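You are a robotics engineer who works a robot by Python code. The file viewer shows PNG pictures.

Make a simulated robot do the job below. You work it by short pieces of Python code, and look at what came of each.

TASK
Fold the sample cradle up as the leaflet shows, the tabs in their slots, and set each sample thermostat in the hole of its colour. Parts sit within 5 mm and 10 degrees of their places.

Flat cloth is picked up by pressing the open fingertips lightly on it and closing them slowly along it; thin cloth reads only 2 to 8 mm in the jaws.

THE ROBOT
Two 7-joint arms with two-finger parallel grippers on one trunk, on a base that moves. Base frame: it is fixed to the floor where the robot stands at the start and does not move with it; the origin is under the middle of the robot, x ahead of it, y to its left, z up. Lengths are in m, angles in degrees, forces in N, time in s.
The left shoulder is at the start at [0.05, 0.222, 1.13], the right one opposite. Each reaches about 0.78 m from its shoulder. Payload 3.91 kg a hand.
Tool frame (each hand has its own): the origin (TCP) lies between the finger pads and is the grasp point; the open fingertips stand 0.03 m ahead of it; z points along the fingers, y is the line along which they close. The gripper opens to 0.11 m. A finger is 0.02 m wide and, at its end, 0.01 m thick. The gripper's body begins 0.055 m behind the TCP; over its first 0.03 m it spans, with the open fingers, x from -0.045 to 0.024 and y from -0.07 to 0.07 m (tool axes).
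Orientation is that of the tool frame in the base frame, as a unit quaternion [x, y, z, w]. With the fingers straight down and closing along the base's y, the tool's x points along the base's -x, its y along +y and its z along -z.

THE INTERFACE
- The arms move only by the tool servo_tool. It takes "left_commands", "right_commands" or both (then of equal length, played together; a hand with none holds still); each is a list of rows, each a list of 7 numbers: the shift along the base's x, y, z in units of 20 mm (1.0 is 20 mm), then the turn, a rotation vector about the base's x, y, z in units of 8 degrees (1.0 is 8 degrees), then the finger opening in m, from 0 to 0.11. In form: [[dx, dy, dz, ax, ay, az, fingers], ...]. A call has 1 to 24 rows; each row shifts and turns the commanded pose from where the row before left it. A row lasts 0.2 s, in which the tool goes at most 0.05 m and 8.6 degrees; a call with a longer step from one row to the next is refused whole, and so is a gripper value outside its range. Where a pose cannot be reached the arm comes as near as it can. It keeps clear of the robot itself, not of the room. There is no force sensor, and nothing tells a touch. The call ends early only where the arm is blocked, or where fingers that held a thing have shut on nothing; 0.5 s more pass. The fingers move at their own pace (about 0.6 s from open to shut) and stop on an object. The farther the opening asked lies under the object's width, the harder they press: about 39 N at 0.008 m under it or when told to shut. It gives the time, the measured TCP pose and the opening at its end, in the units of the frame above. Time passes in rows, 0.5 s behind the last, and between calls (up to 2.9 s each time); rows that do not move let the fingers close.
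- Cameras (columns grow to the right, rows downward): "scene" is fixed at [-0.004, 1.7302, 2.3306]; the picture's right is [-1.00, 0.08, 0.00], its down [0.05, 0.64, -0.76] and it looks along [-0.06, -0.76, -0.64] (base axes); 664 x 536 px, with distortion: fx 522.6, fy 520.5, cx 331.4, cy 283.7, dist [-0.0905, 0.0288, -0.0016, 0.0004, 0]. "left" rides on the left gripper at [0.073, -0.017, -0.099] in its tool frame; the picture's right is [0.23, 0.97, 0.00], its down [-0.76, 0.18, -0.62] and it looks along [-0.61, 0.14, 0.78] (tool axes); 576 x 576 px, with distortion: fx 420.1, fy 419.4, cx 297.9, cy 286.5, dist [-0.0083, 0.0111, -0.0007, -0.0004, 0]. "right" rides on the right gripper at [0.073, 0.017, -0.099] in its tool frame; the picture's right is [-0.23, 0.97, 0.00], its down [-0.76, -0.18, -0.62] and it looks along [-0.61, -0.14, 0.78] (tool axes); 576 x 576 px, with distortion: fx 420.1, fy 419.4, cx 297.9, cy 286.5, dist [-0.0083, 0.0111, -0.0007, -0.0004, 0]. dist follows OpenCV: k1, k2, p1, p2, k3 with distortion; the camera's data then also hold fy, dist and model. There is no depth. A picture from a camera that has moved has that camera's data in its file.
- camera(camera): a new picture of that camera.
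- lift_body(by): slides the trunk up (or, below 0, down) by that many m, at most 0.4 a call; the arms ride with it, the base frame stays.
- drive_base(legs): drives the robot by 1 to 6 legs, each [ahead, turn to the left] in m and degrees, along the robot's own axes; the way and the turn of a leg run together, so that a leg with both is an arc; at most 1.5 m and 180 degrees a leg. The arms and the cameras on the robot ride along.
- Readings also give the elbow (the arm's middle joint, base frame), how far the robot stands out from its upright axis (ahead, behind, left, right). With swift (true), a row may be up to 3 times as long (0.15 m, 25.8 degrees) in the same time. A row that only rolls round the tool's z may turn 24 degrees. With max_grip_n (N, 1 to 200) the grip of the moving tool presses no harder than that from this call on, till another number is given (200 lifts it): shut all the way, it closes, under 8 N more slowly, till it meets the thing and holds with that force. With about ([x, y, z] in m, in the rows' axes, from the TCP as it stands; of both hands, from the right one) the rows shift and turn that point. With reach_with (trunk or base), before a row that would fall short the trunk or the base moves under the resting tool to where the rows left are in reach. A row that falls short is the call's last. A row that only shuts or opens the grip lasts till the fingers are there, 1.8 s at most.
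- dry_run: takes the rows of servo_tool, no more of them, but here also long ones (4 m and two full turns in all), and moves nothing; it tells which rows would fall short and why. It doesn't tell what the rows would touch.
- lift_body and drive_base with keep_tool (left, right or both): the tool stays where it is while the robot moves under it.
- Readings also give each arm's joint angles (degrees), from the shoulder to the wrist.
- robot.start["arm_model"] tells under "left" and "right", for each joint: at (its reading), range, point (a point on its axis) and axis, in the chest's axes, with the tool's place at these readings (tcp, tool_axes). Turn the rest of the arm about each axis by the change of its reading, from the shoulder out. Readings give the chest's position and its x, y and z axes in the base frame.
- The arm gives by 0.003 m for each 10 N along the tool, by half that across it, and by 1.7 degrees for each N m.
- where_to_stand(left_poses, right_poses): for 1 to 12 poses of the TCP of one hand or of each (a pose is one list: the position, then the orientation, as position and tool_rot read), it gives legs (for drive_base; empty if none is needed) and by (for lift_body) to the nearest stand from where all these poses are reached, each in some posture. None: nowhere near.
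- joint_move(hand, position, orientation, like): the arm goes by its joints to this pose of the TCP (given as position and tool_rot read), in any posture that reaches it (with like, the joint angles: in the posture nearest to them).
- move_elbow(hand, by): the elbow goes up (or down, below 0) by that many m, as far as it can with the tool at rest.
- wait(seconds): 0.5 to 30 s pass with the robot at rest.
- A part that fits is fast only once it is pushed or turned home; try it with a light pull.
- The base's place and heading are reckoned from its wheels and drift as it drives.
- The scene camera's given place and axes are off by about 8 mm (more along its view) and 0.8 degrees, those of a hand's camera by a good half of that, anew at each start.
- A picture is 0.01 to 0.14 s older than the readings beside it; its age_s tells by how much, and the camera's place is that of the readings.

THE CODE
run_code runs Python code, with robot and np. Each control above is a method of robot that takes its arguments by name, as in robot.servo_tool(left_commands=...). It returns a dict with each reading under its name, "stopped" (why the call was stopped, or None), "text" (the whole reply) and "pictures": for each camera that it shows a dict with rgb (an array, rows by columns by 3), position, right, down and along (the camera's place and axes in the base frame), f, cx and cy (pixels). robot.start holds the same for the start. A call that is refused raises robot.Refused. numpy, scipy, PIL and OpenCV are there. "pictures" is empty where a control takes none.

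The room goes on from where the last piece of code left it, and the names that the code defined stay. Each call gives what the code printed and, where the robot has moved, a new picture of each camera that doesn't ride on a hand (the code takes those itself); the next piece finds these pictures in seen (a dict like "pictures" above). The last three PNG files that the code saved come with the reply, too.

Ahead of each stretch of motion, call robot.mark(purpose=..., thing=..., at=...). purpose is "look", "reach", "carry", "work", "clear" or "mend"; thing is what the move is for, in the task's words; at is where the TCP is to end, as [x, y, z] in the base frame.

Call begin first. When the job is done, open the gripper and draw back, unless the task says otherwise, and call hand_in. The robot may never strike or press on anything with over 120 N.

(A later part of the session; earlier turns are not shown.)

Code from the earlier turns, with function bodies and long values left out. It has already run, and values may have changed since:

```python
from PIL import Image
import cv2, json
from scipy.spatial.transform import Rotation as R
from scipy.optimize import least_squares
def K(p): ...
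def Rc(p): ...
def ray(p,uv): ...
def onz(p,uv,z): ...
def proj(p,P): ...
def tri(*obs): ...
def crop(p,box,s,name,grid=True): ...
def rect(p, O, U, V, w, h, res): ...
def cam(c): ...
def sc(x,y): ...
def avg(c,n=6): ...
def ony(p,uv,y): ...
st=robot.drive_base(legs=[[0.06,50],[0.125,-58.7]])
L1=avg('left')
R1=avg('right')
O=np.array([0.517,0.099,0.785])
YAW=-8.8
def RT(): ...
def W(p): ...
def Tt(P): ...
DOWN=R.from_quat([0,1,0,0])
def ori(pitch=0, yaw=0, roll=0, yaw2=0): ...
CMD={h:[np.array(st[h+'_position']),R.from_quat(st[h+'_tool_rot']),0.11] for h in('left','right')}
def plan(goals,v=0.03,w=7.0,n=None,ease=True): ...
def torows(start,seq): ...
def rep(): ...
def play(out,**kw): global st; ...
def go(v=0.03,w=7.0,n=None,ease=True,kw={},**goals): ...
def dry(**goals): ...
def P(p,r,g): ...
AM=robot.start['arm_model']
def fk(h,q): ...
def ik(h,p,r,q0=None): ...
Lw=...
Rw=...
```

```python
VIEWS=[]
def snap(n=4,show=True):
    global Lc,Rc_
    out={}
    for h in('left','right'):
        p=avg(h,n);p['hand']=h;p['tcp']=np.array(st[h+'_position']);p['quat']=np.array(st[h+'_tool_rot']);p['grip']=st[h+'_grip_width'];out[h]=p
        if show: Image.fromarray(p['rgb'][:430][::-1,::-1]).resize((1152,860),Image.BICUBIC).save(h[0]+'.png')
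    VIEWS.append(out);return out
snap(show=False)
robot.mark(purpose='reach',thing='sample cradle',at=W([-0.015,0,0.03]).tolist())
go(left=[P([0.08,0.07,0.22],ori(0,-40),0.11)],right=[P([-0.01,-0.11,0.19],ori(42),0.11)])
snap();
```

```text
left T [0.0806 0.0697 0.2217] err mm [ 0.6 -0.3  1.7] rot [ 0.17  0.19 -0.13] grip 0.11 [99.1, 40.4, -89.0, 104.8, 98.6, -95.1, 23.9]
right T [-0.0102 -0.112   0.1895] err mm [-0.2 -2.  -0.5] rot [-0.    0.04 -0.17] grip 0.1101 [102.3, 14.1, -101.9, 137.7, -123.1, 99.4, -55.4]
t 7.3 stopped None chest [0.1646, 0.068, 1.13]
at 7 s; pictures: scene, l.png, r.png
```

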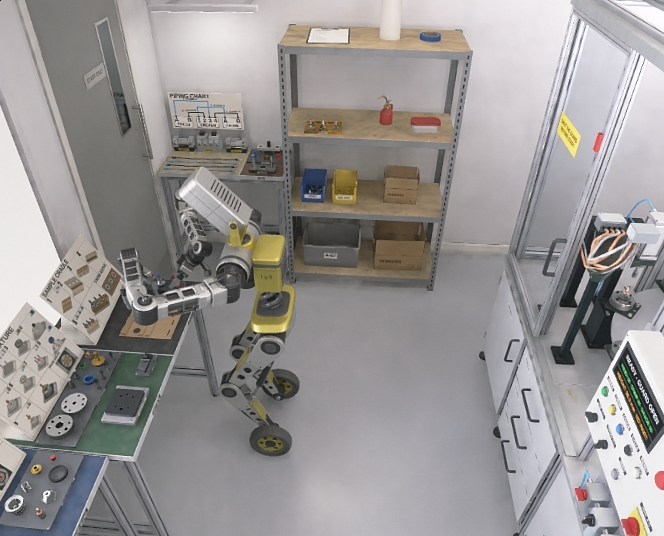

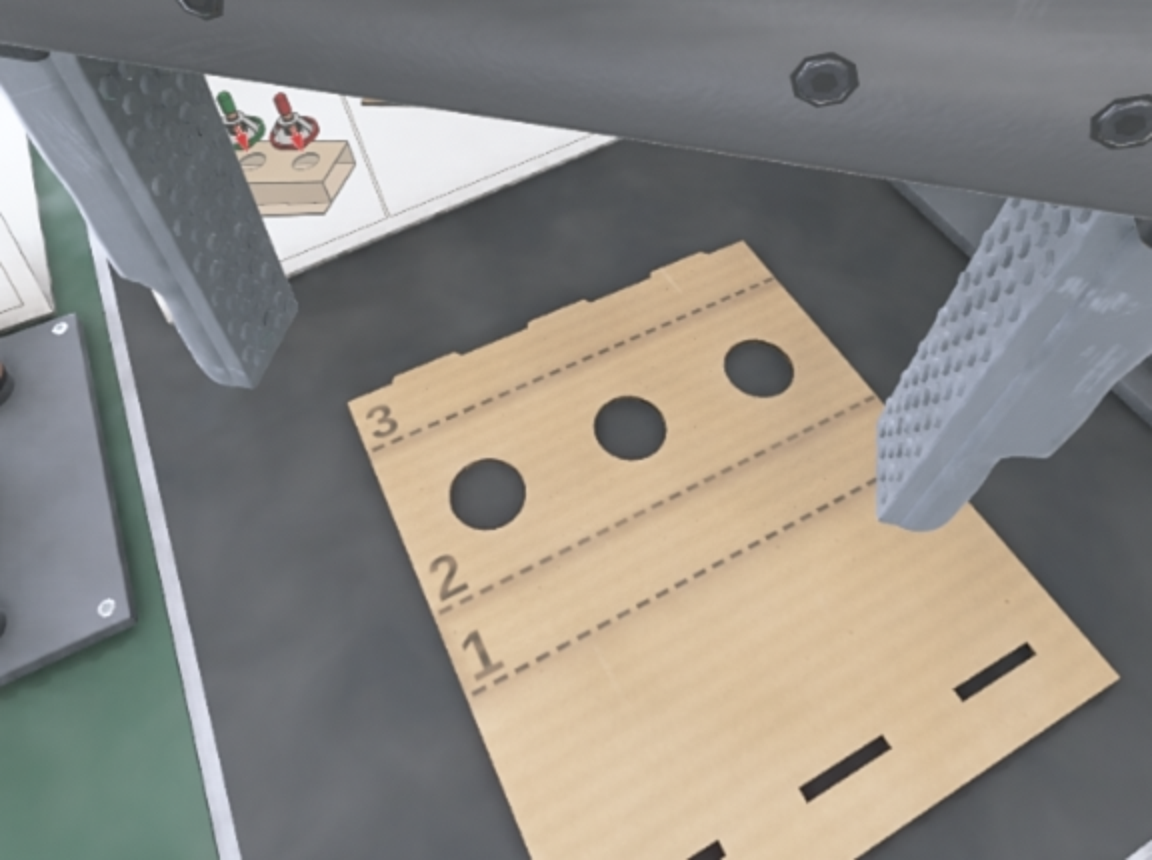

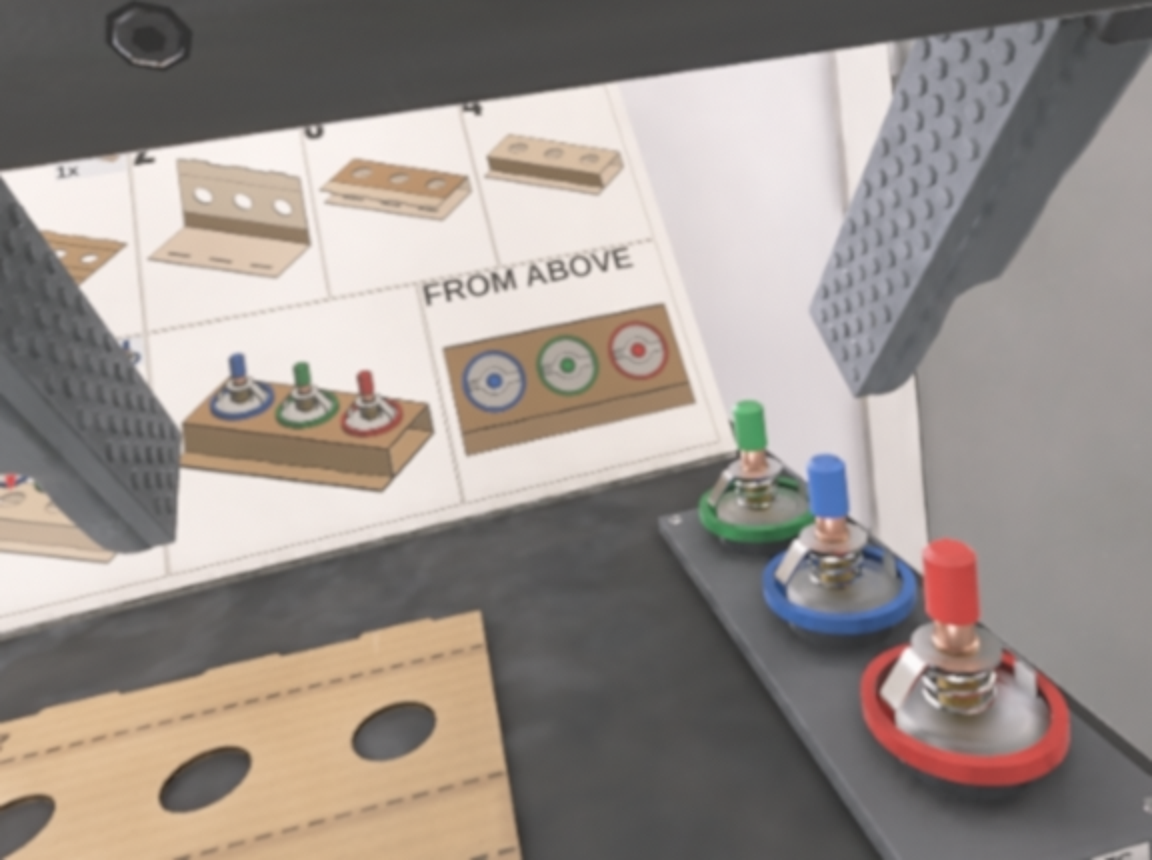

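```python
go(left=[P([0.165,0.04,0.10],ori(0,-90),0.11)],right=[P([-0.02,-0.025,0.09],ori(45),0.11)])
snap();
```

```text
left T [0.1657 0.0403 0.0991] err mm [ 0.7  0.3 -0.9] rot [0.15 0.17 0.04] grip 0.11 [86.0, 26.3, -94.1, 79.7, 87.6, -83.8, -37.0]
right T [-0.0204 -0.0241  0.0901] err mm [-0.4  0.9  0.1] rot [-0.08  0.2  -0.04] grip 0.1101 [92.7, -9.4, -116.2, 118.3, -133.7, 97.0, -44.4]
t 9.6 stopped None chest [0.1644, 0.0669, 1.1284]
at 10 s; pictures: scene, l.png, r.png
```

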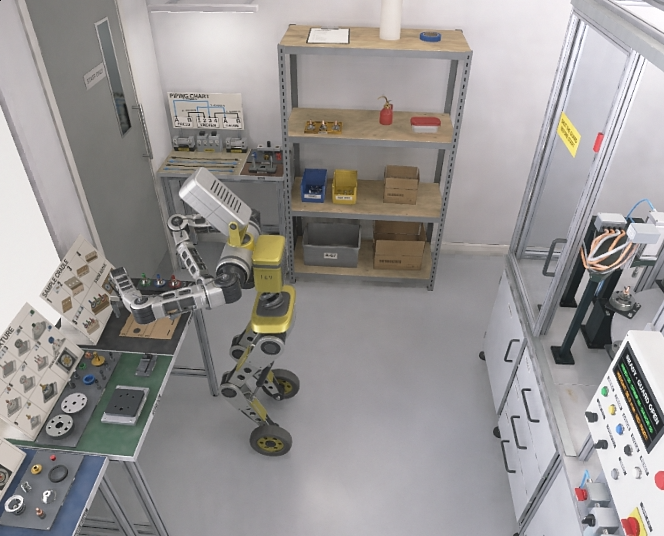

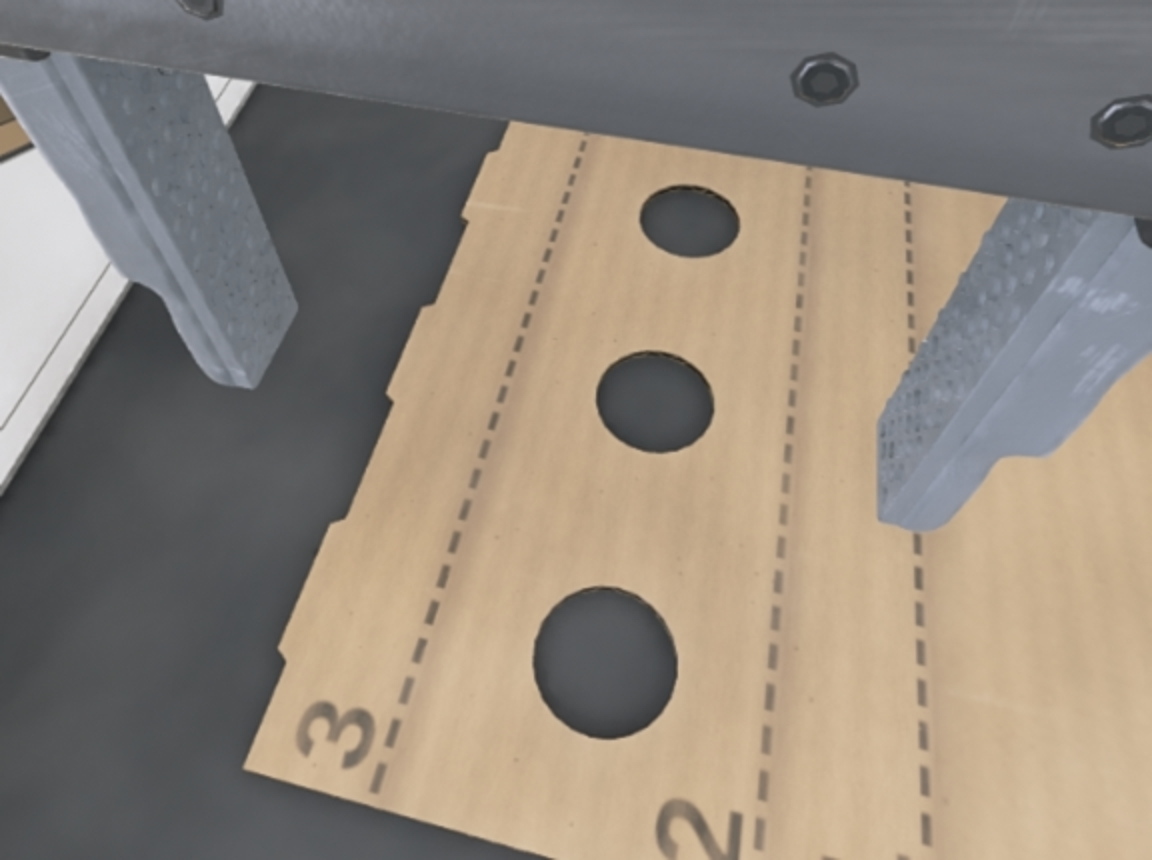

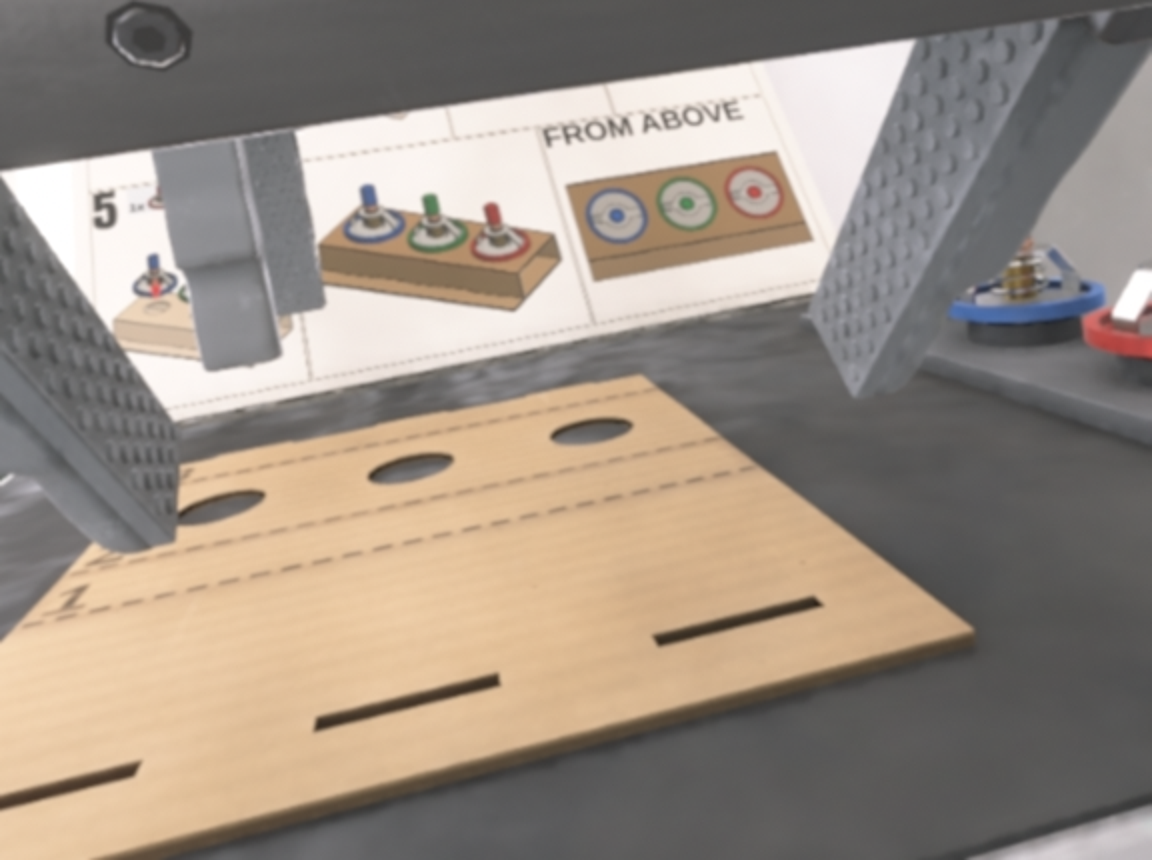

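```python
def D(p): return p['rgb'][:430][::-1,::-1]
def uv(x,y): # display (2x, rotated) -> raw pixel
    return np.array([575-((x+0.5)/2-0.5),429-((y+0.5)/2-0.5)])
def xy(q):
    q=np.array(q);return np.stack([(575-q[...,0]+0.5)*2-0.5,(429-q[...,1]+0.5)*2-0.5],-1)
def zoom(p,box,s,name,gamma=1.0):
    im=Image.fromarray((255*(D(p)/255.)**gamma).astype(np.uint8)).crop([b//2 for b in box]);im.resize((im.width*2*s,im.height*2*s),Image.BICUBIC).save(name)
v=VIEWS[-1]
zoom(v['right'],(640,540,1000,760),3,'a.png',0.7)
zoom(v['right'],(340,350,700,510),3,'b.png',0.7)
zoom(v['left'],(560,160,780,470),4,'c.png',0.7)
```

```text
at 10 s; pictures: a.png, b.png, c.png
```

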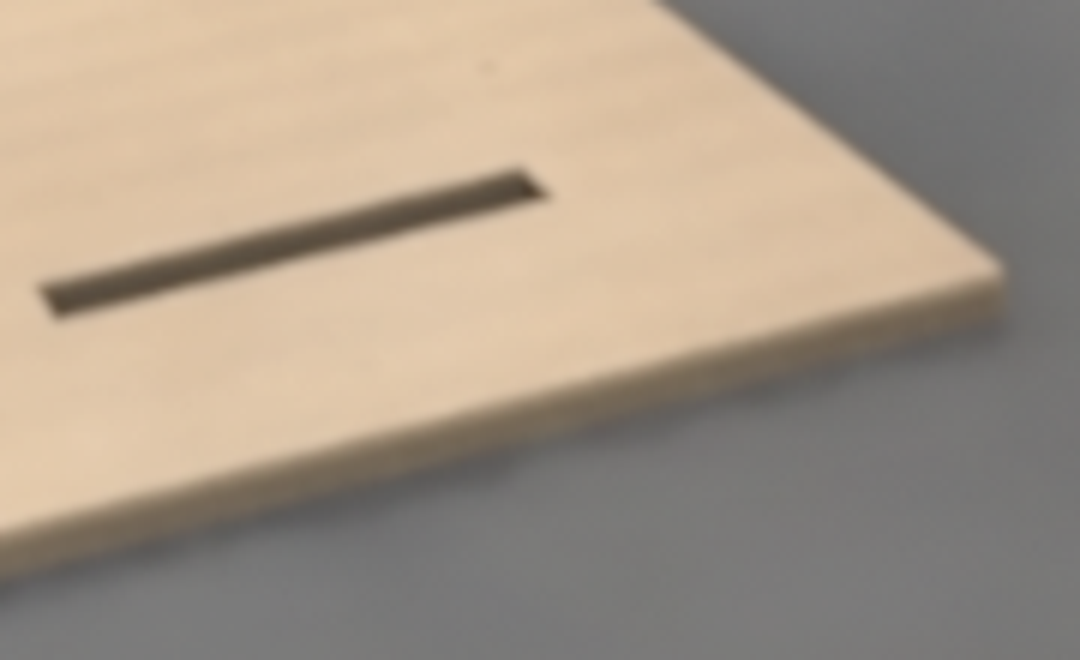

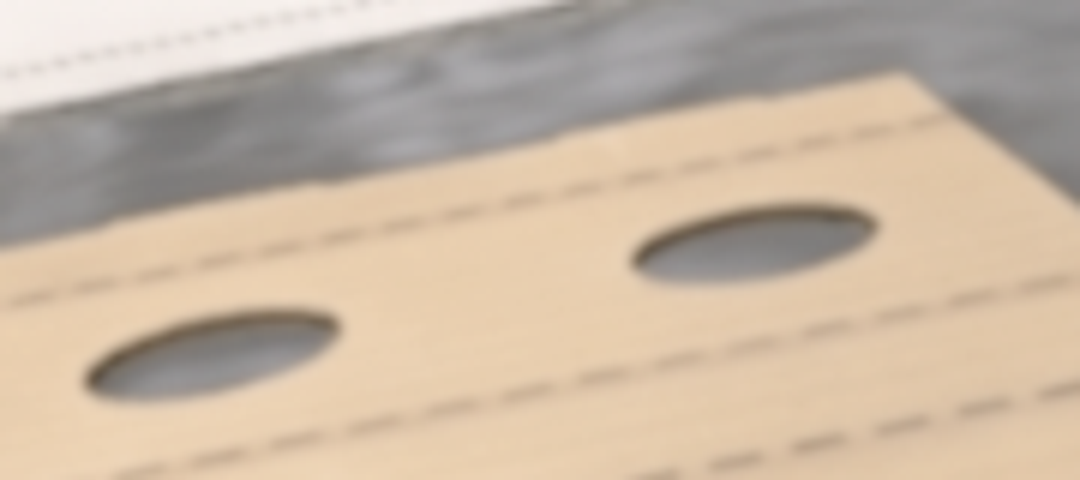

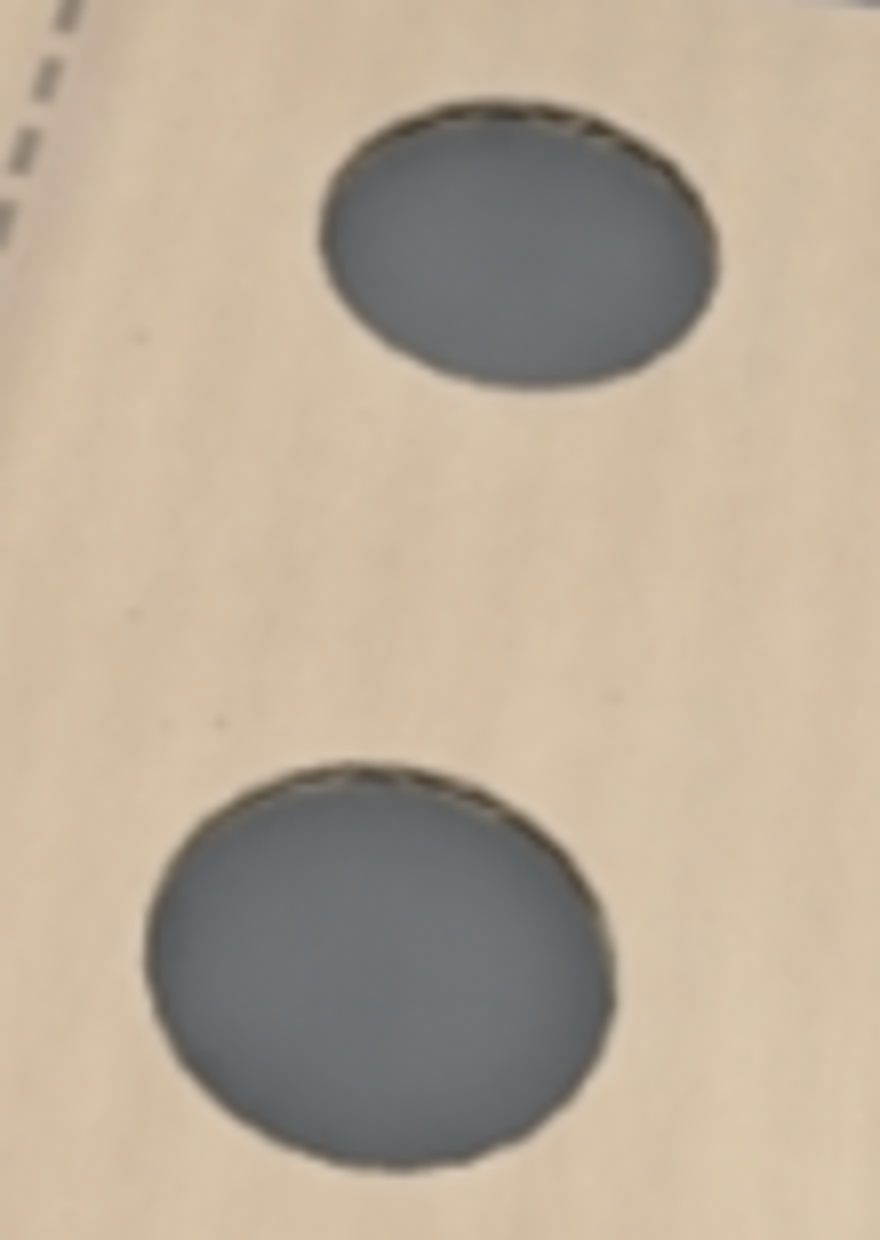

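```python
def u1(x,y): return np.array([575.-x,575.-y])
OBS=[(0,'left',dict(FL=u1(272,305),FR=u1(431,335),NL=u1(216.5,482),NR=u1(426,538),HL=u1(288,352),HM=u1(342,363.5),HR=u1(397.5,376),SL=u1(256.5,470),SM=u1(320,487),SR=u1(387.5,504))),
(0,'right',dict(FR=u1(126,303),NR=u1(124,522),SR=u1(78,504.5))),
(1,'left',dict(FL=uv(348,404),FR=uv(743,241),NR=uv(1120,677),HL=uv(488,494),HM=uv(630,428),HR=uv(759,368),SM=uv(845,768),SR=uv(994,672))),
(1,'right',dict(FR=uv(481,611),HM=uv(205,779),HR=uv(393,731))),
(2,'left',dict(FL=uv(243,768),HL=uv(605,661),HM=uv(655,400),HR=uv(690,220))),
(2,'right',dict(FR=uv(641,374),NR=uv(974,630),HM=uv(411,468),HR=uv(592,431),SM=uv(407,701),SR=uv(738,620)))]
MOUNT={}
for h in('left','right'):
    ts=[];rs=[]
    for v in VIEWS:
        p=v[h];Rt=R.from_quat(p['quat']);ts.append(Rt.inv().apply(p['position']-p['tcp']));rs.append((Rt.inv()*R.from_matrix(Rc(p).T)).as_quat())
    MOUNT[h]=(np.mean(ts,0),R.from_quat(rs).mean());print(h,np.array(ts),np.degrees((R.from_quat(rs)*MOUNT[h][1].inv()).as_rotvec()))
def toolpose(p):
    t,r=MOUNT[p['hand']];Rt=R.from_matrix(Rc(p).T)*r.inv();return p['position']-Rt.apply(t),Rt
CAL={'left':np.zeros(6),'right':np.zeros(6)}
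def cor(p,c=None,e=np.zeros(6)):
    c=CAL[p['hand']] if c is None else c
    t,r=MOUNT[p['hand']];tp,Rt=toolpose(p);tp=tp+e[:3];Rt=R.from_rotvec(e[3:])*Rt
    M=(Rt*R.from_rotvec(c[3:])*r).as_matrix();q=dict(p);q['position']=tp+Rt.apply(t+c[:3]);q['right'],q['down'],q['along']=M.T;q['T']=(tp,Rt);return q
FT={'left':[uv(255,388),uv(298,306),uv(878,518),uv(878,425)],'right':[uv(176,542),uv(181,435),uv(857,396),uv(809,312)]}
def tips(hw=0.01,g=0.055,z=0.03): return np.array([[hw,g,z],[-hw,g,z],[hw,-g,z],[-hw,-g,z]])
for h in FT:
    q=cor(VIEWS[0][h]);print(h,proj(q,q['T'][0]+q['T'][1].apply(tips()))-FT[h])
def mp(d):
    hw,L,uh,pit,us=d
    return dict(FL=[L,hw,0],FR=[L,-hw,0],NL=[0,hw,0],NR=[0,-hw,0],HL=[uh,pit,0],HM=[uh,0,0],HR=[uh,-pit,0],SL=[us,pit,0],SM=[us,0,0],SR=[us,-pit,0])
def res(x):
    c={'left':x[:6],'right':x[6:12]};o=x[12:15];Rb=R.from_euler('z',x[15]);m=mp(x[16:21]);f=x[21:24];E=x[24:].reshape(-1,6);r=[]
    for k,(i,h,d) in enumerate(OBS):
        q=cor(VIEWS[i][h],c[h],E[k]);r+=list((proj(q,o+Rb.apply([m[n] for n in d]))-np.array(list(d.values()))).ravel()/0.5)
    for h in FT:
        q=cor(VIEWS[0][h],c[h]);r+=list((proj(q,q['T'][0]+q['T'][1].apply(tips(*f)))-FT[h]).ravel()/1.0)
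    return np.r_[r,x[:12]/np.tile([.003]*3+[.006]*3,2),(f-[.01,.055,.03])/[.001,.0005,.002],(E/([.0004]*3+[.001]*3)).ravel()]
x0=np.r_[np.zeros(12),0.517,0.099,0.788,np.radians(-8.8),0.1025,0.23,0.165,0.065,0.021,.01,.055,.03,np.zeros(6*len(OBS))]
s=least_squares(res,x0,x_scale=0.001);x=s.x
sd=np.sqrt(np.diag(np.linalg.inv(s.jac.T@s.jac)))
print(x[:12]);print(x[12:15],np.degrees(x[15]),x[16:21],x[21:24]);print(sd[:24]);print(x[24:].reshape(-1,6));print(np.round(s.fun[:92],1),s.cost)
```

```text
left [[ 0.0731 -0.0172 -0.1005]
 [ 0.0758 -0.0167 -0.0977]
 [ 0.0743 -0.0182 -0.1003]] [[ 0.0673  0.1102 -0.0124]
 [-0.1165 -0.1226  0.0449]
 [ 0.0492  0.0125 -0.0325]]
right [[ 0.0735  0.0169 -0.1003]
 [ 0.0721  0.0176 -0.0992]
 [ 0.0727  0.0158 -0.099 ]] [[ 0.0802  0.0475 -0.0138]
 [-0.1472 -0.1006 -0.0339]
 [ 0.067   0.053   0.0477]]
left [[ 5.6315 -0.9894]
 [ 3.784   1.1012]
 [ 2.13   -3.208 ]
 [ 2.2519  3.5256]]
right [[-27.8083   3.7449]
 [-25.7106   4.2776]
 [ -4.9277  -1.8279]
 [ -5.4314  -0.0524]]
[ 0.0016 -0.0002 -0.0043 -0.0061  0.0004 -0.0025 -0.0029 -0.0055  0.0052  0.0022 -0.0019 -0.0007]
[0.509  0.1042 0.8033] -8.854047885825802 [0.0999 0.2216 0.1573 0.064  0.0202] [0.0093 0.0555 0.0283]
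[0.0006 0.0004 0.0009 0.0018 0.0017 0.0018 0.0005 0.0004 0.0008 0.0019 0.0015 0.0017 0.0004 0.0004 0.0006 0.0018 0.0003 0.0005 0.0004 0.0002 0.0002
 0.0001 0.0003 0.001 ]
[[-0.0001  0.0005 -0.      0.0014  0.0003 -0.0008]
 [ 0.0003  0.0002  0.0001  0.0003 -0.0006  0.0002]
 [-0.0002 -0.0007  0.0006 -0.0011  0.0003  0.0001]
 [-0.0003 -0.0005 -0.0006 -0.0006  0.001  -0.0004]
 [-0.      0.0003 -0.0002  0.0003  0.      0.0006]
 [ 0.0003  0.0004  0.0002  0.0001 -0.0004  0.0003]]
[-0.6  1.4  0.2 -1.3  1.6  0.8  0.5 -1.6 -0.2 -0.6  0.7 -0.6  0.2  0.5 -0.5  0.4 -0.9  1.   0.4 -0.2  0.9  0.1  0.8  0.9 -0.9 -0.5  0.4  1.1  0.4
  0.1  0.  -0.4  0.4 -0.2 -0.3 -0.1 -0.1 -0.4 -0.5  0.3 -1.5  0.9  0.7 -0.7 -0.6 -0.1 -1.5 -0.5 -0.2 -1.  -0.2  1.1  0.  -0.4  0.6 -0.4 -0.1 -0.5
  0.3  0.2  0.1  0.6  0.4  0.6 -0.2 -0.2  0.2 -0.4 -0.4  0.3  0.1 -1.5  0.4 -0.6  0.5  1.4  0.4  0.7  0.1  0.7  0.3 -0.9 -1.1 -0.2  0.5 -0.1 -1.4
 -1.   0.1 -0.4 -1.  -1.8] 37.314917334547594
at 10 s; pictures: none, as the robot has not moved
```

```python
CAL={'left':x[:6].copy(),'right':x[6:12].copy()};EE=x[24:].reshape(-1,6).copy()
O=np.array([x[12],x[13],x[14]-0.003]);YAW=np.degrees(x[15])
r=robot.camera(camera='left');print(r['text']);print(r.keys())
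for h in('left','right'): print(toolpose(VIEWS[2][h])[0],VIEWS[2][h]['tcp'],CMD[h][0],fk(h,st[h+'_joint angles'])[0])
U=RT().apply([1,0,0]);V=RT().apply([0,1,0])
ims=[]
for k in(2,4):
    i,h,_=OBS[k];q=cor(VIEWS[i][h],e=EE[k]);im=rect(q,W([0.24,0.11,0.003]),-V,-U,0.22,0.25,0.00025);ims.append(im)
    g=im.astype(float).mean(2);us=0.24-np.arange(len(g))*0.00025;vs=0.11-np.arange(g.shape[1])*0.00025
    pr=g[:,200:560].mean(1)
    for a,b in((0.085,0.1),(0.115,0.13),(0.185,0.2)):
        m=(us>a)&(us<b);print('crease',us[m][np.argmin(pr[m])])
    def edge(pr,ax,a,b):
        m=(ax>a)&(ax<b);d=np.abs(np.gradient(pr));d=d[m]**3;return round(float((d*ax[m]).sum()/d.sum()),5)
    pr=g[:,410:470].mean(1);print('tab',edge(pr,us,.215,.235),'slot',edge(pr,us,.014,.0202),edge(pr,us,.0202,.026),'near',edge(pr,us,-.005,.005))
    pr=g[:,280:340].mean(1);print('edge',edge(pr,us,.215,.235))
    pr=g[:,436:444].mean(1);print('hole',edge(pr,us,.135,.15),edge(pr,us,.165,.18))
    pr=g[int((0.24-0.0202)/.00025)];print('slot v',edge(pr,vs,.01,.025),edge(pr,vs,-.025,-.01))
    pr=g[int((0.24-0.2235)/.00025)];print('tab v',edge(pr,vs,.01,.025),edge(pr,vs,-.025,-.01))
Image.fromarray(np.hstack(ims)).save('a.png')
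q=cor(VIEWS[2]['right'],e=EE[5]);print(xy(proj(q,[W([0,-0.1,0.003]),W([0,-0.1,0.0]),W([0,-0.1,-0.001])])), 640+1003/3,540+270/3,540+316/3)
ql=cor(VIEWS[2]['left'],e=EE[4]);print(xy(proj(q,ql['T'][0]+ql['T'][1].apply(tips(0.0093,0.0555,0.0283)))))
print('table edge',Tt(onz(q,uv(960,850),O[2])),Tt(onz(q,uv(1150,805),O[2])))
```

```text
taken
dict_keys(['stopped', 'text', 'taken', 'pictures'])
[0.686  0.1136 0.8848] [0.6869 0.1135 0.8841] [0.6862 0.1133 0.885 ] [0.6858 0.1121 0.8848]
[0.4933 0.0771 0.8747] [0.4932 0.0783 0.8751] [0.4934 0.0774 0.875 ] [0.4936 0.0762 0.8755]
crease 0.094
crease 0.12399999999999999
crease 0.196
tab 0.22528 slot 0.0181 0.02259 near -3e-05
edge 0.22225
hole 0.14298 0.17281
slot v 0.01677 -0.01667
tab v 0.01507 -0.01508
crease 0.0935
crease 0.12374999999999999
crease 0.19574999999999998
code12:15: RuntimeWarning: invalid value encountered in scalar divide
  m=(ax>a)&(ax<b);d=np.abs(np.gradient(pr));d=d[m]**3;return round(float((d*ax[m]).sum()/d.sum()),5)
tab 0.22484 slot nan nan near nan
edge 0.22183
hole 0.14252 0.1725
slot v nan nan
tab v 0.01448 -0.01515
[[974.2707 629.6147]
 [975.8935 645.4151]
 [976.4334 650.6654]] 974.3333333333333 630.0 645.3333333333334
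[[276.2878 313.8893]
 [322.1989 305.9906]
 [212.9453 364.25  ]
 [280.5283 352.1753]]
table edge [-0.037  -0.0708  0.    ] [-0.0384 -0.0971  0.    ]
at 10 s; pictures: a.png
```

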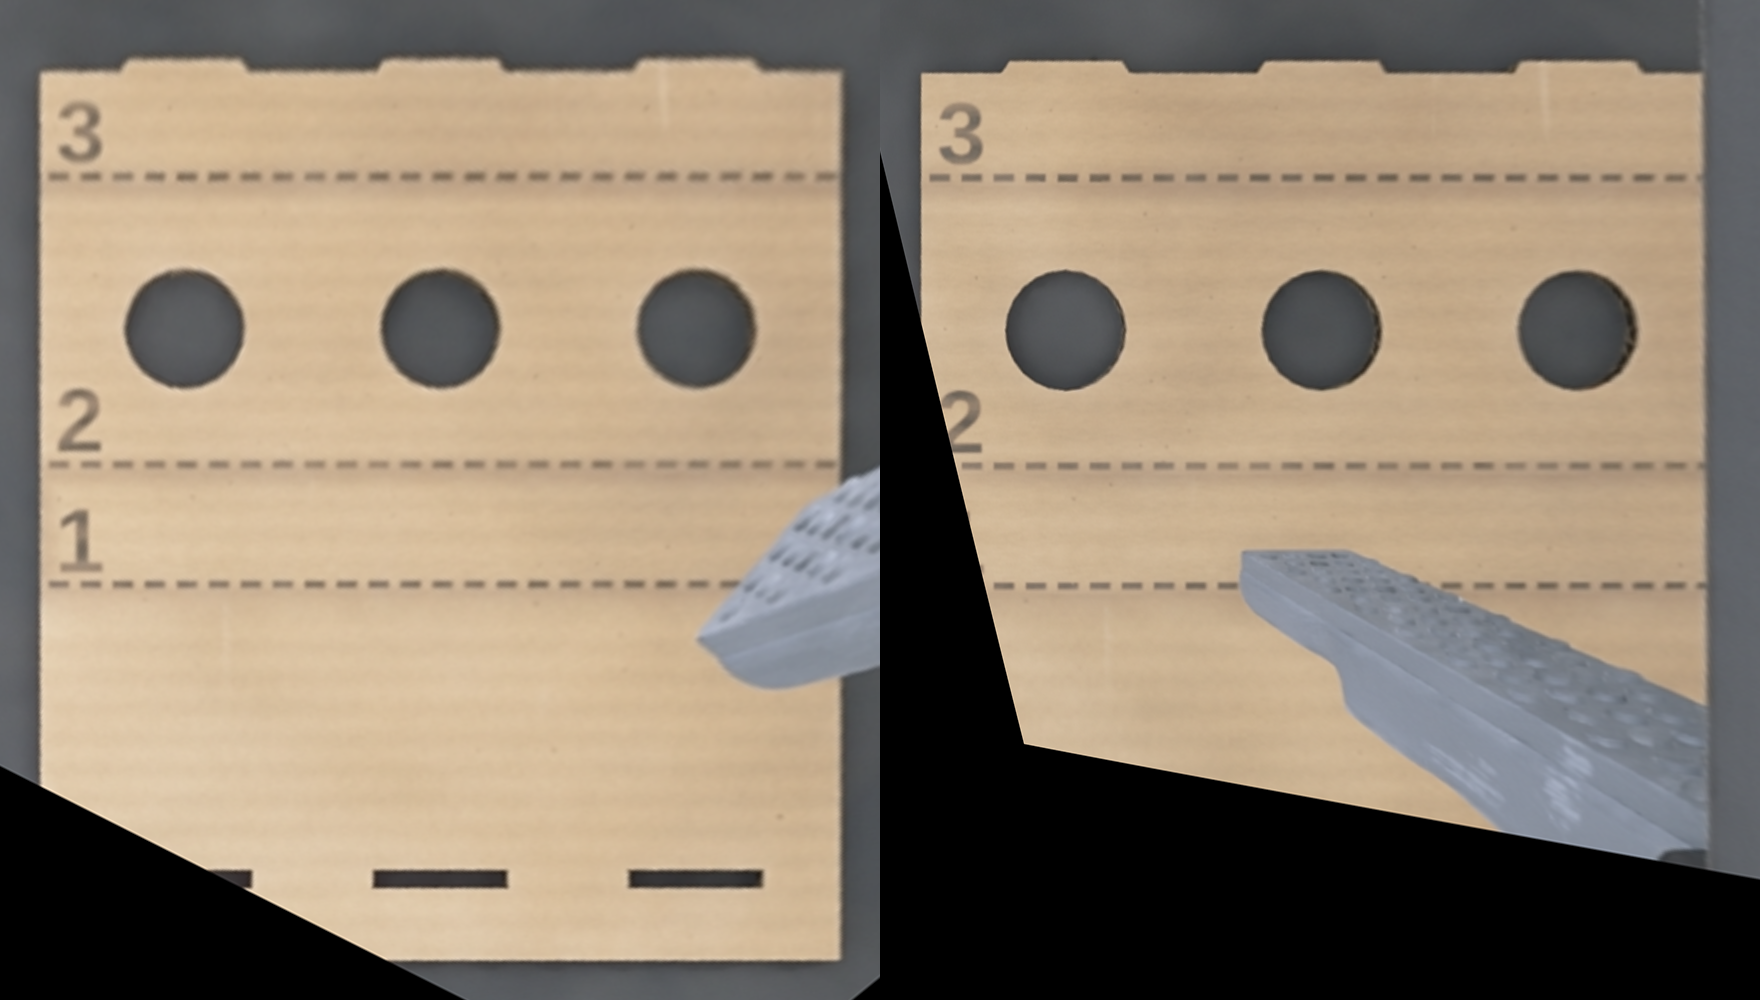

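```python
def PT(p,r,g,off): return [W(p)-r.apply(off),r,g]   # tool point 'off' at table point p
FAR=np.array([0,0.0555,0.029]);LOW=np.array([0.0095,0,0.029])
robot.mark(purpose='reach',thing='sample cradle',at=PT([0.227,0.032,0.003],ori(-6,-90),0.11,FAR)[0].tolist())
go(v=0.016,left=[PT([0.228,0.032,0.02],ori(-6,-90),0.11,FAR),PT([0.227,0.032,0.0035],ori(-6,-90),0.11,FAR)],
   right=[PT([0.012,0,0.02],ori(45),0.11,LOW),PT([0.012,0,0.0015],ori(45),0.11,LOW)])
snap();
for h in('left','right'):
    tp,Rt=toolpose(VIEWS[-1][h]);print(h,Tt(tp+Rt.apply(FAR if h=='left' else LOW)))
```

```text
left T [0.1755 0.0307 0.0381] err mm [ 0.7 -1.3 -0.1] rot [ 0.2  -0.13  0.07] grip 0.11 [81.7, 21.3, -96.3, 69.7, 90.0, -82.7, -42.0]
right T [-0.0014  0.0006  0.0301] err mm [0.4 0.6 1.4] rot [ 0.06 -0.16  0.06] grip 0.1095 [87.1, -15.0, -121.3, 107.0, -137.4, 92.4, -45.0]
t 11.0 stopped None chest [0.1653, 0.0661, 1.1294]
left [0.2275 0.0289 0.0041]
right [0.0136 0.0016 0.0029]
at 11 s; pictures: scene, l.png, r.png
```

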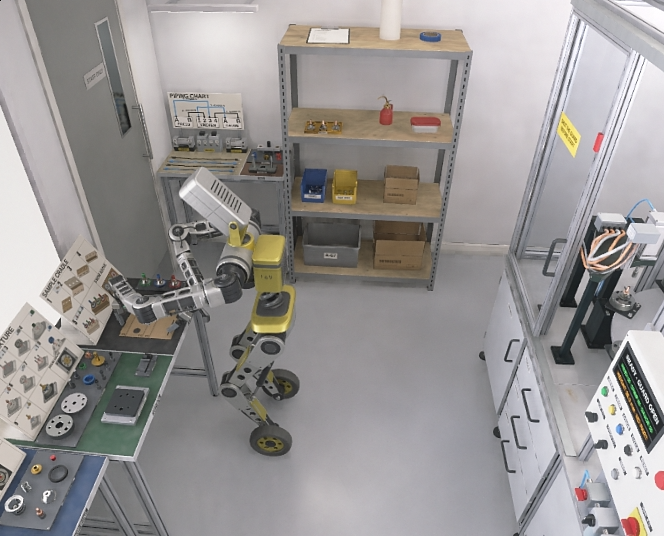

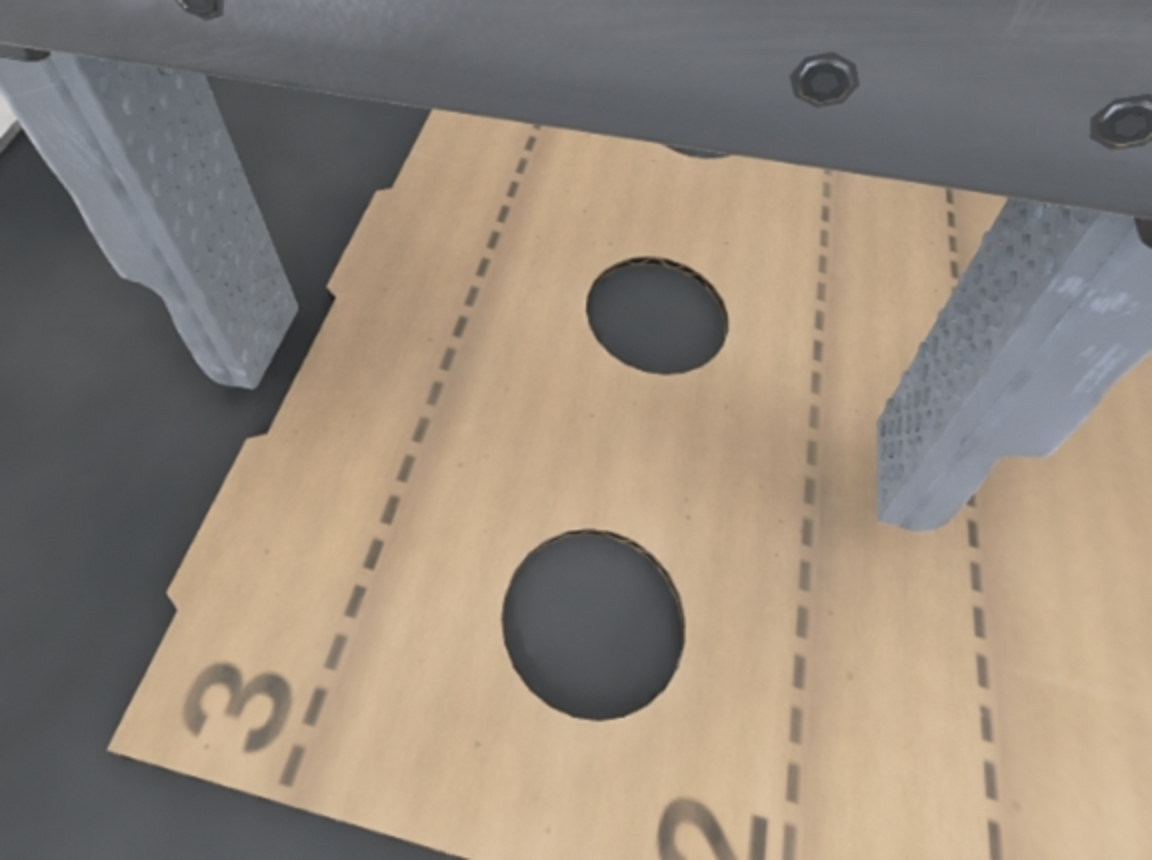

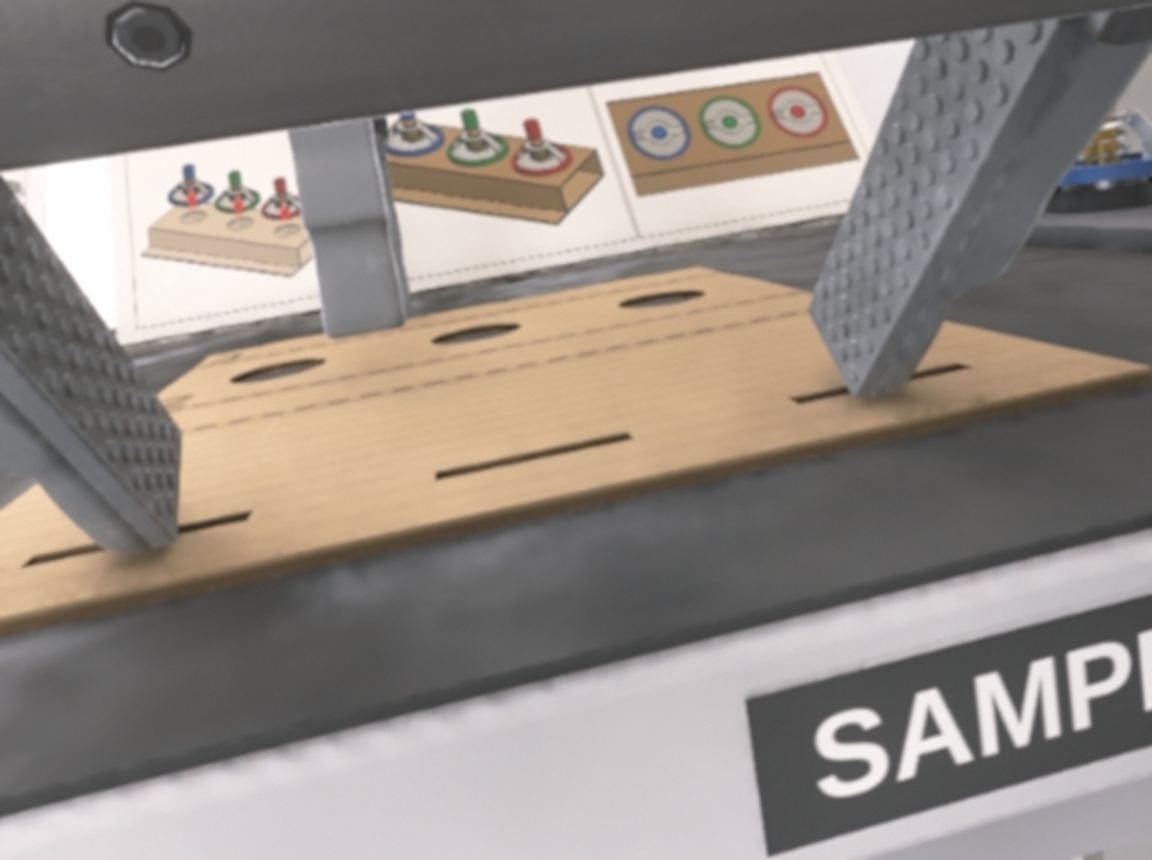

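```python
from scipy.ndimage import map_coordinates, gaussian_filter1d
LEN=[0.092,0.030,0.072,0.028];TH=0.0015;HW=0.1;PIT=0.064
def poly(pts,step=0.003,closed=False):
    pts=np.array(pts,float);out=[]
    for a,b in zip(pts,np.roll(pts,-1,0) if closed else pts[1:]):
        L=np.linalg.norm(b-a);n=max(1,int(L/step));t=(b-a)/L
        for k in range(n): out.append([*(a+(k+.5)/n*(b-a)),-t[1],t[0]])   # normal = left of travel = into board
    return out
EDG=[[],[],[],[]]
EDG[0]=poly([[LEN[0],HW],[0,HW],[0,-HW],[LEN[0],-HW]])
for c in(-PIT,0,PIT): EDG[0]+=poly([[.0180,c-.0167],[.0180,c+.0167],[.0225,c+.0167],[.0225,c-.0167]],closed=True)
for k in(1,2): EDG[k]=poly([[0,-HW],[LEN[k],-HW]])+poly([[LEN[k],HW],[0,HW]])
for c in(-PIT,0,PIT):
    a=-np.linspace(0,2*np.pi,32,endpoint=False);EDG[2]+=poly(np.c_[.0358+.015*np.cos(a),c+.015*np.sin(a)],closed=True)
pp=[[0,-HW],[.028,-HW]]
for c in(-PIT,0,PIT): pp+=[[.028,c-.0163],[.031,c-.0145],[.031,c+.0145],[.028,c+.0163]]
EDG[3]=poly(pp+[[.028,HW],[0,HW]]);EDG=[np.array(e) for e in EDG]
def frames(s):
    # s: du,dv,yaw(deg),th1,th2,th3,base tilt(deg, about the front edge),dz
    Rz=R.from_euler('z',s[2],degrees=True);o=np.array([s[0],s[1],TH+s[7]]);a=s[6];F=[]
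    for k in range(4):
        if k: a+=s[2+k]
        c,sn=np.cos(np.radians(a)),np.sin(np.radians(a));d,v_,n=Rz.apply([[c,0,sn],[0,1,0],[-sn,0,c]]);F.append((o,d,v_,n));o=o+d*LEN[k]
    return F
def mpts(s,sides):
    Ps=[];Ns=[];ks=[]
    for k,(o,d,v_,n) in enumerate(frames(s)):
        e=EDG[k];Ps.append(o+e[:,:1]*d+e[:,1:2]*v_+sides[k]*TH*n);Ns.append(e[:,2:3]*d+e[:,3:4]*v_);ks+= [k]*len(e)
    return np.vstack(Ps),np.vstack(Ns),np.array(ks)
def vis(s,q):
    c=Tt(q['position']);F=frames(s);sides=[np.sign((c-o)@n) for o,d,v_,n in F];Pm,N,ks=mpts(s,sides);ok=np.ones(len(Pm),bool)
    for k,(o,d,v_,n) in enumerate(F):
        for sd_ in(-1,1):
            t=((o+sd_*TH*n-c)@n)/((Pm-c)@n+1e-12);X=c+t[:,None]*(Pm-c)-o;a,b=X@d,X@v_
            hit=(t>0)&(t<0.995)&(a>0)&(a<LEN[k])&(abs(b)<HW-1e-4)&(ks!=k)
            if k==2:
                for cc in(-PIT,0,PIT): hit&=np.hypot(a-.036,b-cc)>.013
            ok&=~hit
    ok&=(W(Pm)-q['position'])@q['along']>0.03
    return sides,Pm,N,ks,ok
def overlay(view,s,E=None,hands=('left','right')):
    for i,h in enumerate(('left','right')):
        if h not in hands: continue
        q=cor(view[h],e=np.zeros(6) if E is None else E[i]);sides,Pm,N,ks,ok=vis(s,q)
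        im=cv2.resize(np.ascontiguousarray(D(q)),(1152,860),interpolation=cv2.INTER_CUBIC)
        for (a,b),k in zip(xy(proj(q,W(Pm[ok]))),ks[ok]):
            if 0<=a<1152 and 0<=b<860: cv2.circle(im,(int(round(a)),int(round(b))),1,[(255,0,0),(0,255,0),(0,80,255),(255,0,255)][k],-1)
        Image.fromarray(im).save(h[0]+'.png')
def fit(view,s0,hands=('left','right'),sig=(.001,.001,.5,30,30,30,.3,.0002),rng=(8,5,3,2.5),man=None,show=True):
    s0=np.array(s0,float);x=np.r_[s0,np.zeros(12)];sg=np.r_[sig,np.tile([.0008]*3+[.002]*3,2)];xp=x.copy()
    for rr in ([0] if man else [])+list(rng):
        data=[]
        for i,h in enumerate(('left','right')):
            if h not in hands or rr==0: continue
            q=cor(view[h],e=x[8+6*i:14+6*i]);sides,Pm,N,ks,ok=vis(x[:8],q);F=frames(x[:8])
            Tn=np.cross(np.array([F[k][3] for k in ks]),N)
            a=proj(q,W(Pm));tt=proj(q,W(Pm+Tn*1e-4))-a;nn=proj(q,W(Pm+N*1e-4))-a
            n=np.c_[-tt[:,1],tt[:,0]];n/=np.linalg.norm(n,axis=1)[:,None];n*=np.sign((n*nn).sum(1))[:,None]
            ok&=(a>6).all(1)&(a<569).all(1)
            ts=np.arange(-rr-3,rr+3.01,.25);XY=a[:,None]+ts[None,:,None]*n[:,None];im=q['rgb'].astype(float)
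            Rr,B=[map_coordinates(im[...,c],[XY[...,1],XY[...,0]],order=1) for c in(0,2)]
            sig_=Rr*np.clip((Rr-B)/(Rr+5)/0.2,0,1)*.5+Rr*.5
            g=gaussian_filter1d(sig_,2,axis=1,order=1);g[:,:12]=0;g[:,-12:]=0;j=g.argmax(1);ii=np.arange(len(j));jj=np.minimum(j+8,len(ts)-1)
            ok&=(g[ii,j]>1.5)&((Rr-B)[ii,jj]>0.15*Rr[ii,jj])&(j>12)&(j<len(ts)-13)
            data.append((i,h,sides,ok,(a+ts[j][:,None]*n)[ok],n[ok],ks[ok]))
        def f(x):
            r=[(x-xp)/sg]
            for i,h,sides,ok,a,n,_ in data:
                if not ok.any(): continue
                q=cor(view[h],e=x[8+6*i:14+6*i]);e=((proj(q,W(mpts(x[:8],sides)[0][ok]))-a)*n).sum(1)
                c=max(rr/4,.6);r.append(np.sign(e)*c*np.sqrt(np.log1p((e/c)**2))/1.0)
            for h,k,(a_,b_,c_),pix in (man or []):
                i=int(h=='right');o,d,v_,n=frames(x[:8])[k];r.append((proj(cor(view[h],e=x[8+6*i:14+6*i]),W(o+a_*d+b_*v_+c_*TH*n))[0]-uv(*pix))/(1. if rr==0 else 2.))
            return np.concatenate(r)
        so=least_squares(f,x,x_scale=sg,max_nfev=15);x=so.x
    s=x[:8];E=x[8:].reshape(2,6)
    print('base du,dv mm',np.round(s[:2]*1000,1),'yaw %.2f'%s[2],'creases',np.round(s[3:6],1),'tilt %.2f dz %.1f'%(s[6],s[7]*1000),'n',[np.bincount(d[6],minlength=4).tolist() for d in data],'rms %.2f'%np.sqrt(np.mean(so.fun[20:]**2)))
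    F=frames(s);print('c2',F[2][0],'c3',F[3][0],'edge',F[3][0]+F[3][1]*.028,'tab',F[3][0]+F[3][1]*.031)
    view['E']=E;view['s']=s
    for i,h in enumerate(('left','right')):
        tp,Rt=cor(view[h],e=E[i])['T'];view[h]['Tfit']=(tp,Rt);print(h,'TCP',Tt(tp),'-cmd mm',np.round(RT().inv().apply(tp-CMD[h][0])*1000,1),'rot',np.round(np.degrees(RT().inv().apply((Rt*CMD[h][1].inv()).as_rotvec())),2))
    if show: overlay(view,s,E)
    return s
def tpt(h,off,view=None):
    tp,Rt=(view or VIEWS[-1])[h]['Tfit'];return Tt(tp+Rt.apply(off))
S=fit(VIEWS[-1],np.zeros(8),sig=(.0002,.0002,.1,.05,.05,.05,.01,.0001))
print(tpt('left',FAR),tpt('right',LOW))
```

```text
base du,dv mm [ 0.  -0.1] yaw -0.04 creases [0. 0. 0.] tilt 0.00 dz -0.0 n [[0, 0, 78, 56], [136, 1, 133, 73]] rms 0.35
c2 [ 0.122  -0.0002  0.0015] c3 [ 0.194  -0.0002  0.0016] edge [ 0.222  -0.0002  0.0016] tab [ 0.225  -0.0002  0.0016]
left TCP [0.1747 0.0309 0.0387] -cmd mm [-0.1 -1.1  0.5] rot [ 0.3  -0.25  0.11]
right TCP [0.     0.0005 0.0303] -cmd mm [1.8 0.5 1.5] rot [ 0.08  0.08 -0.06]
[0.227  0.0311 0.0042] [0.0138 0.0005 0.003 ]
at 11 s; pictures: l.png, r.png
```

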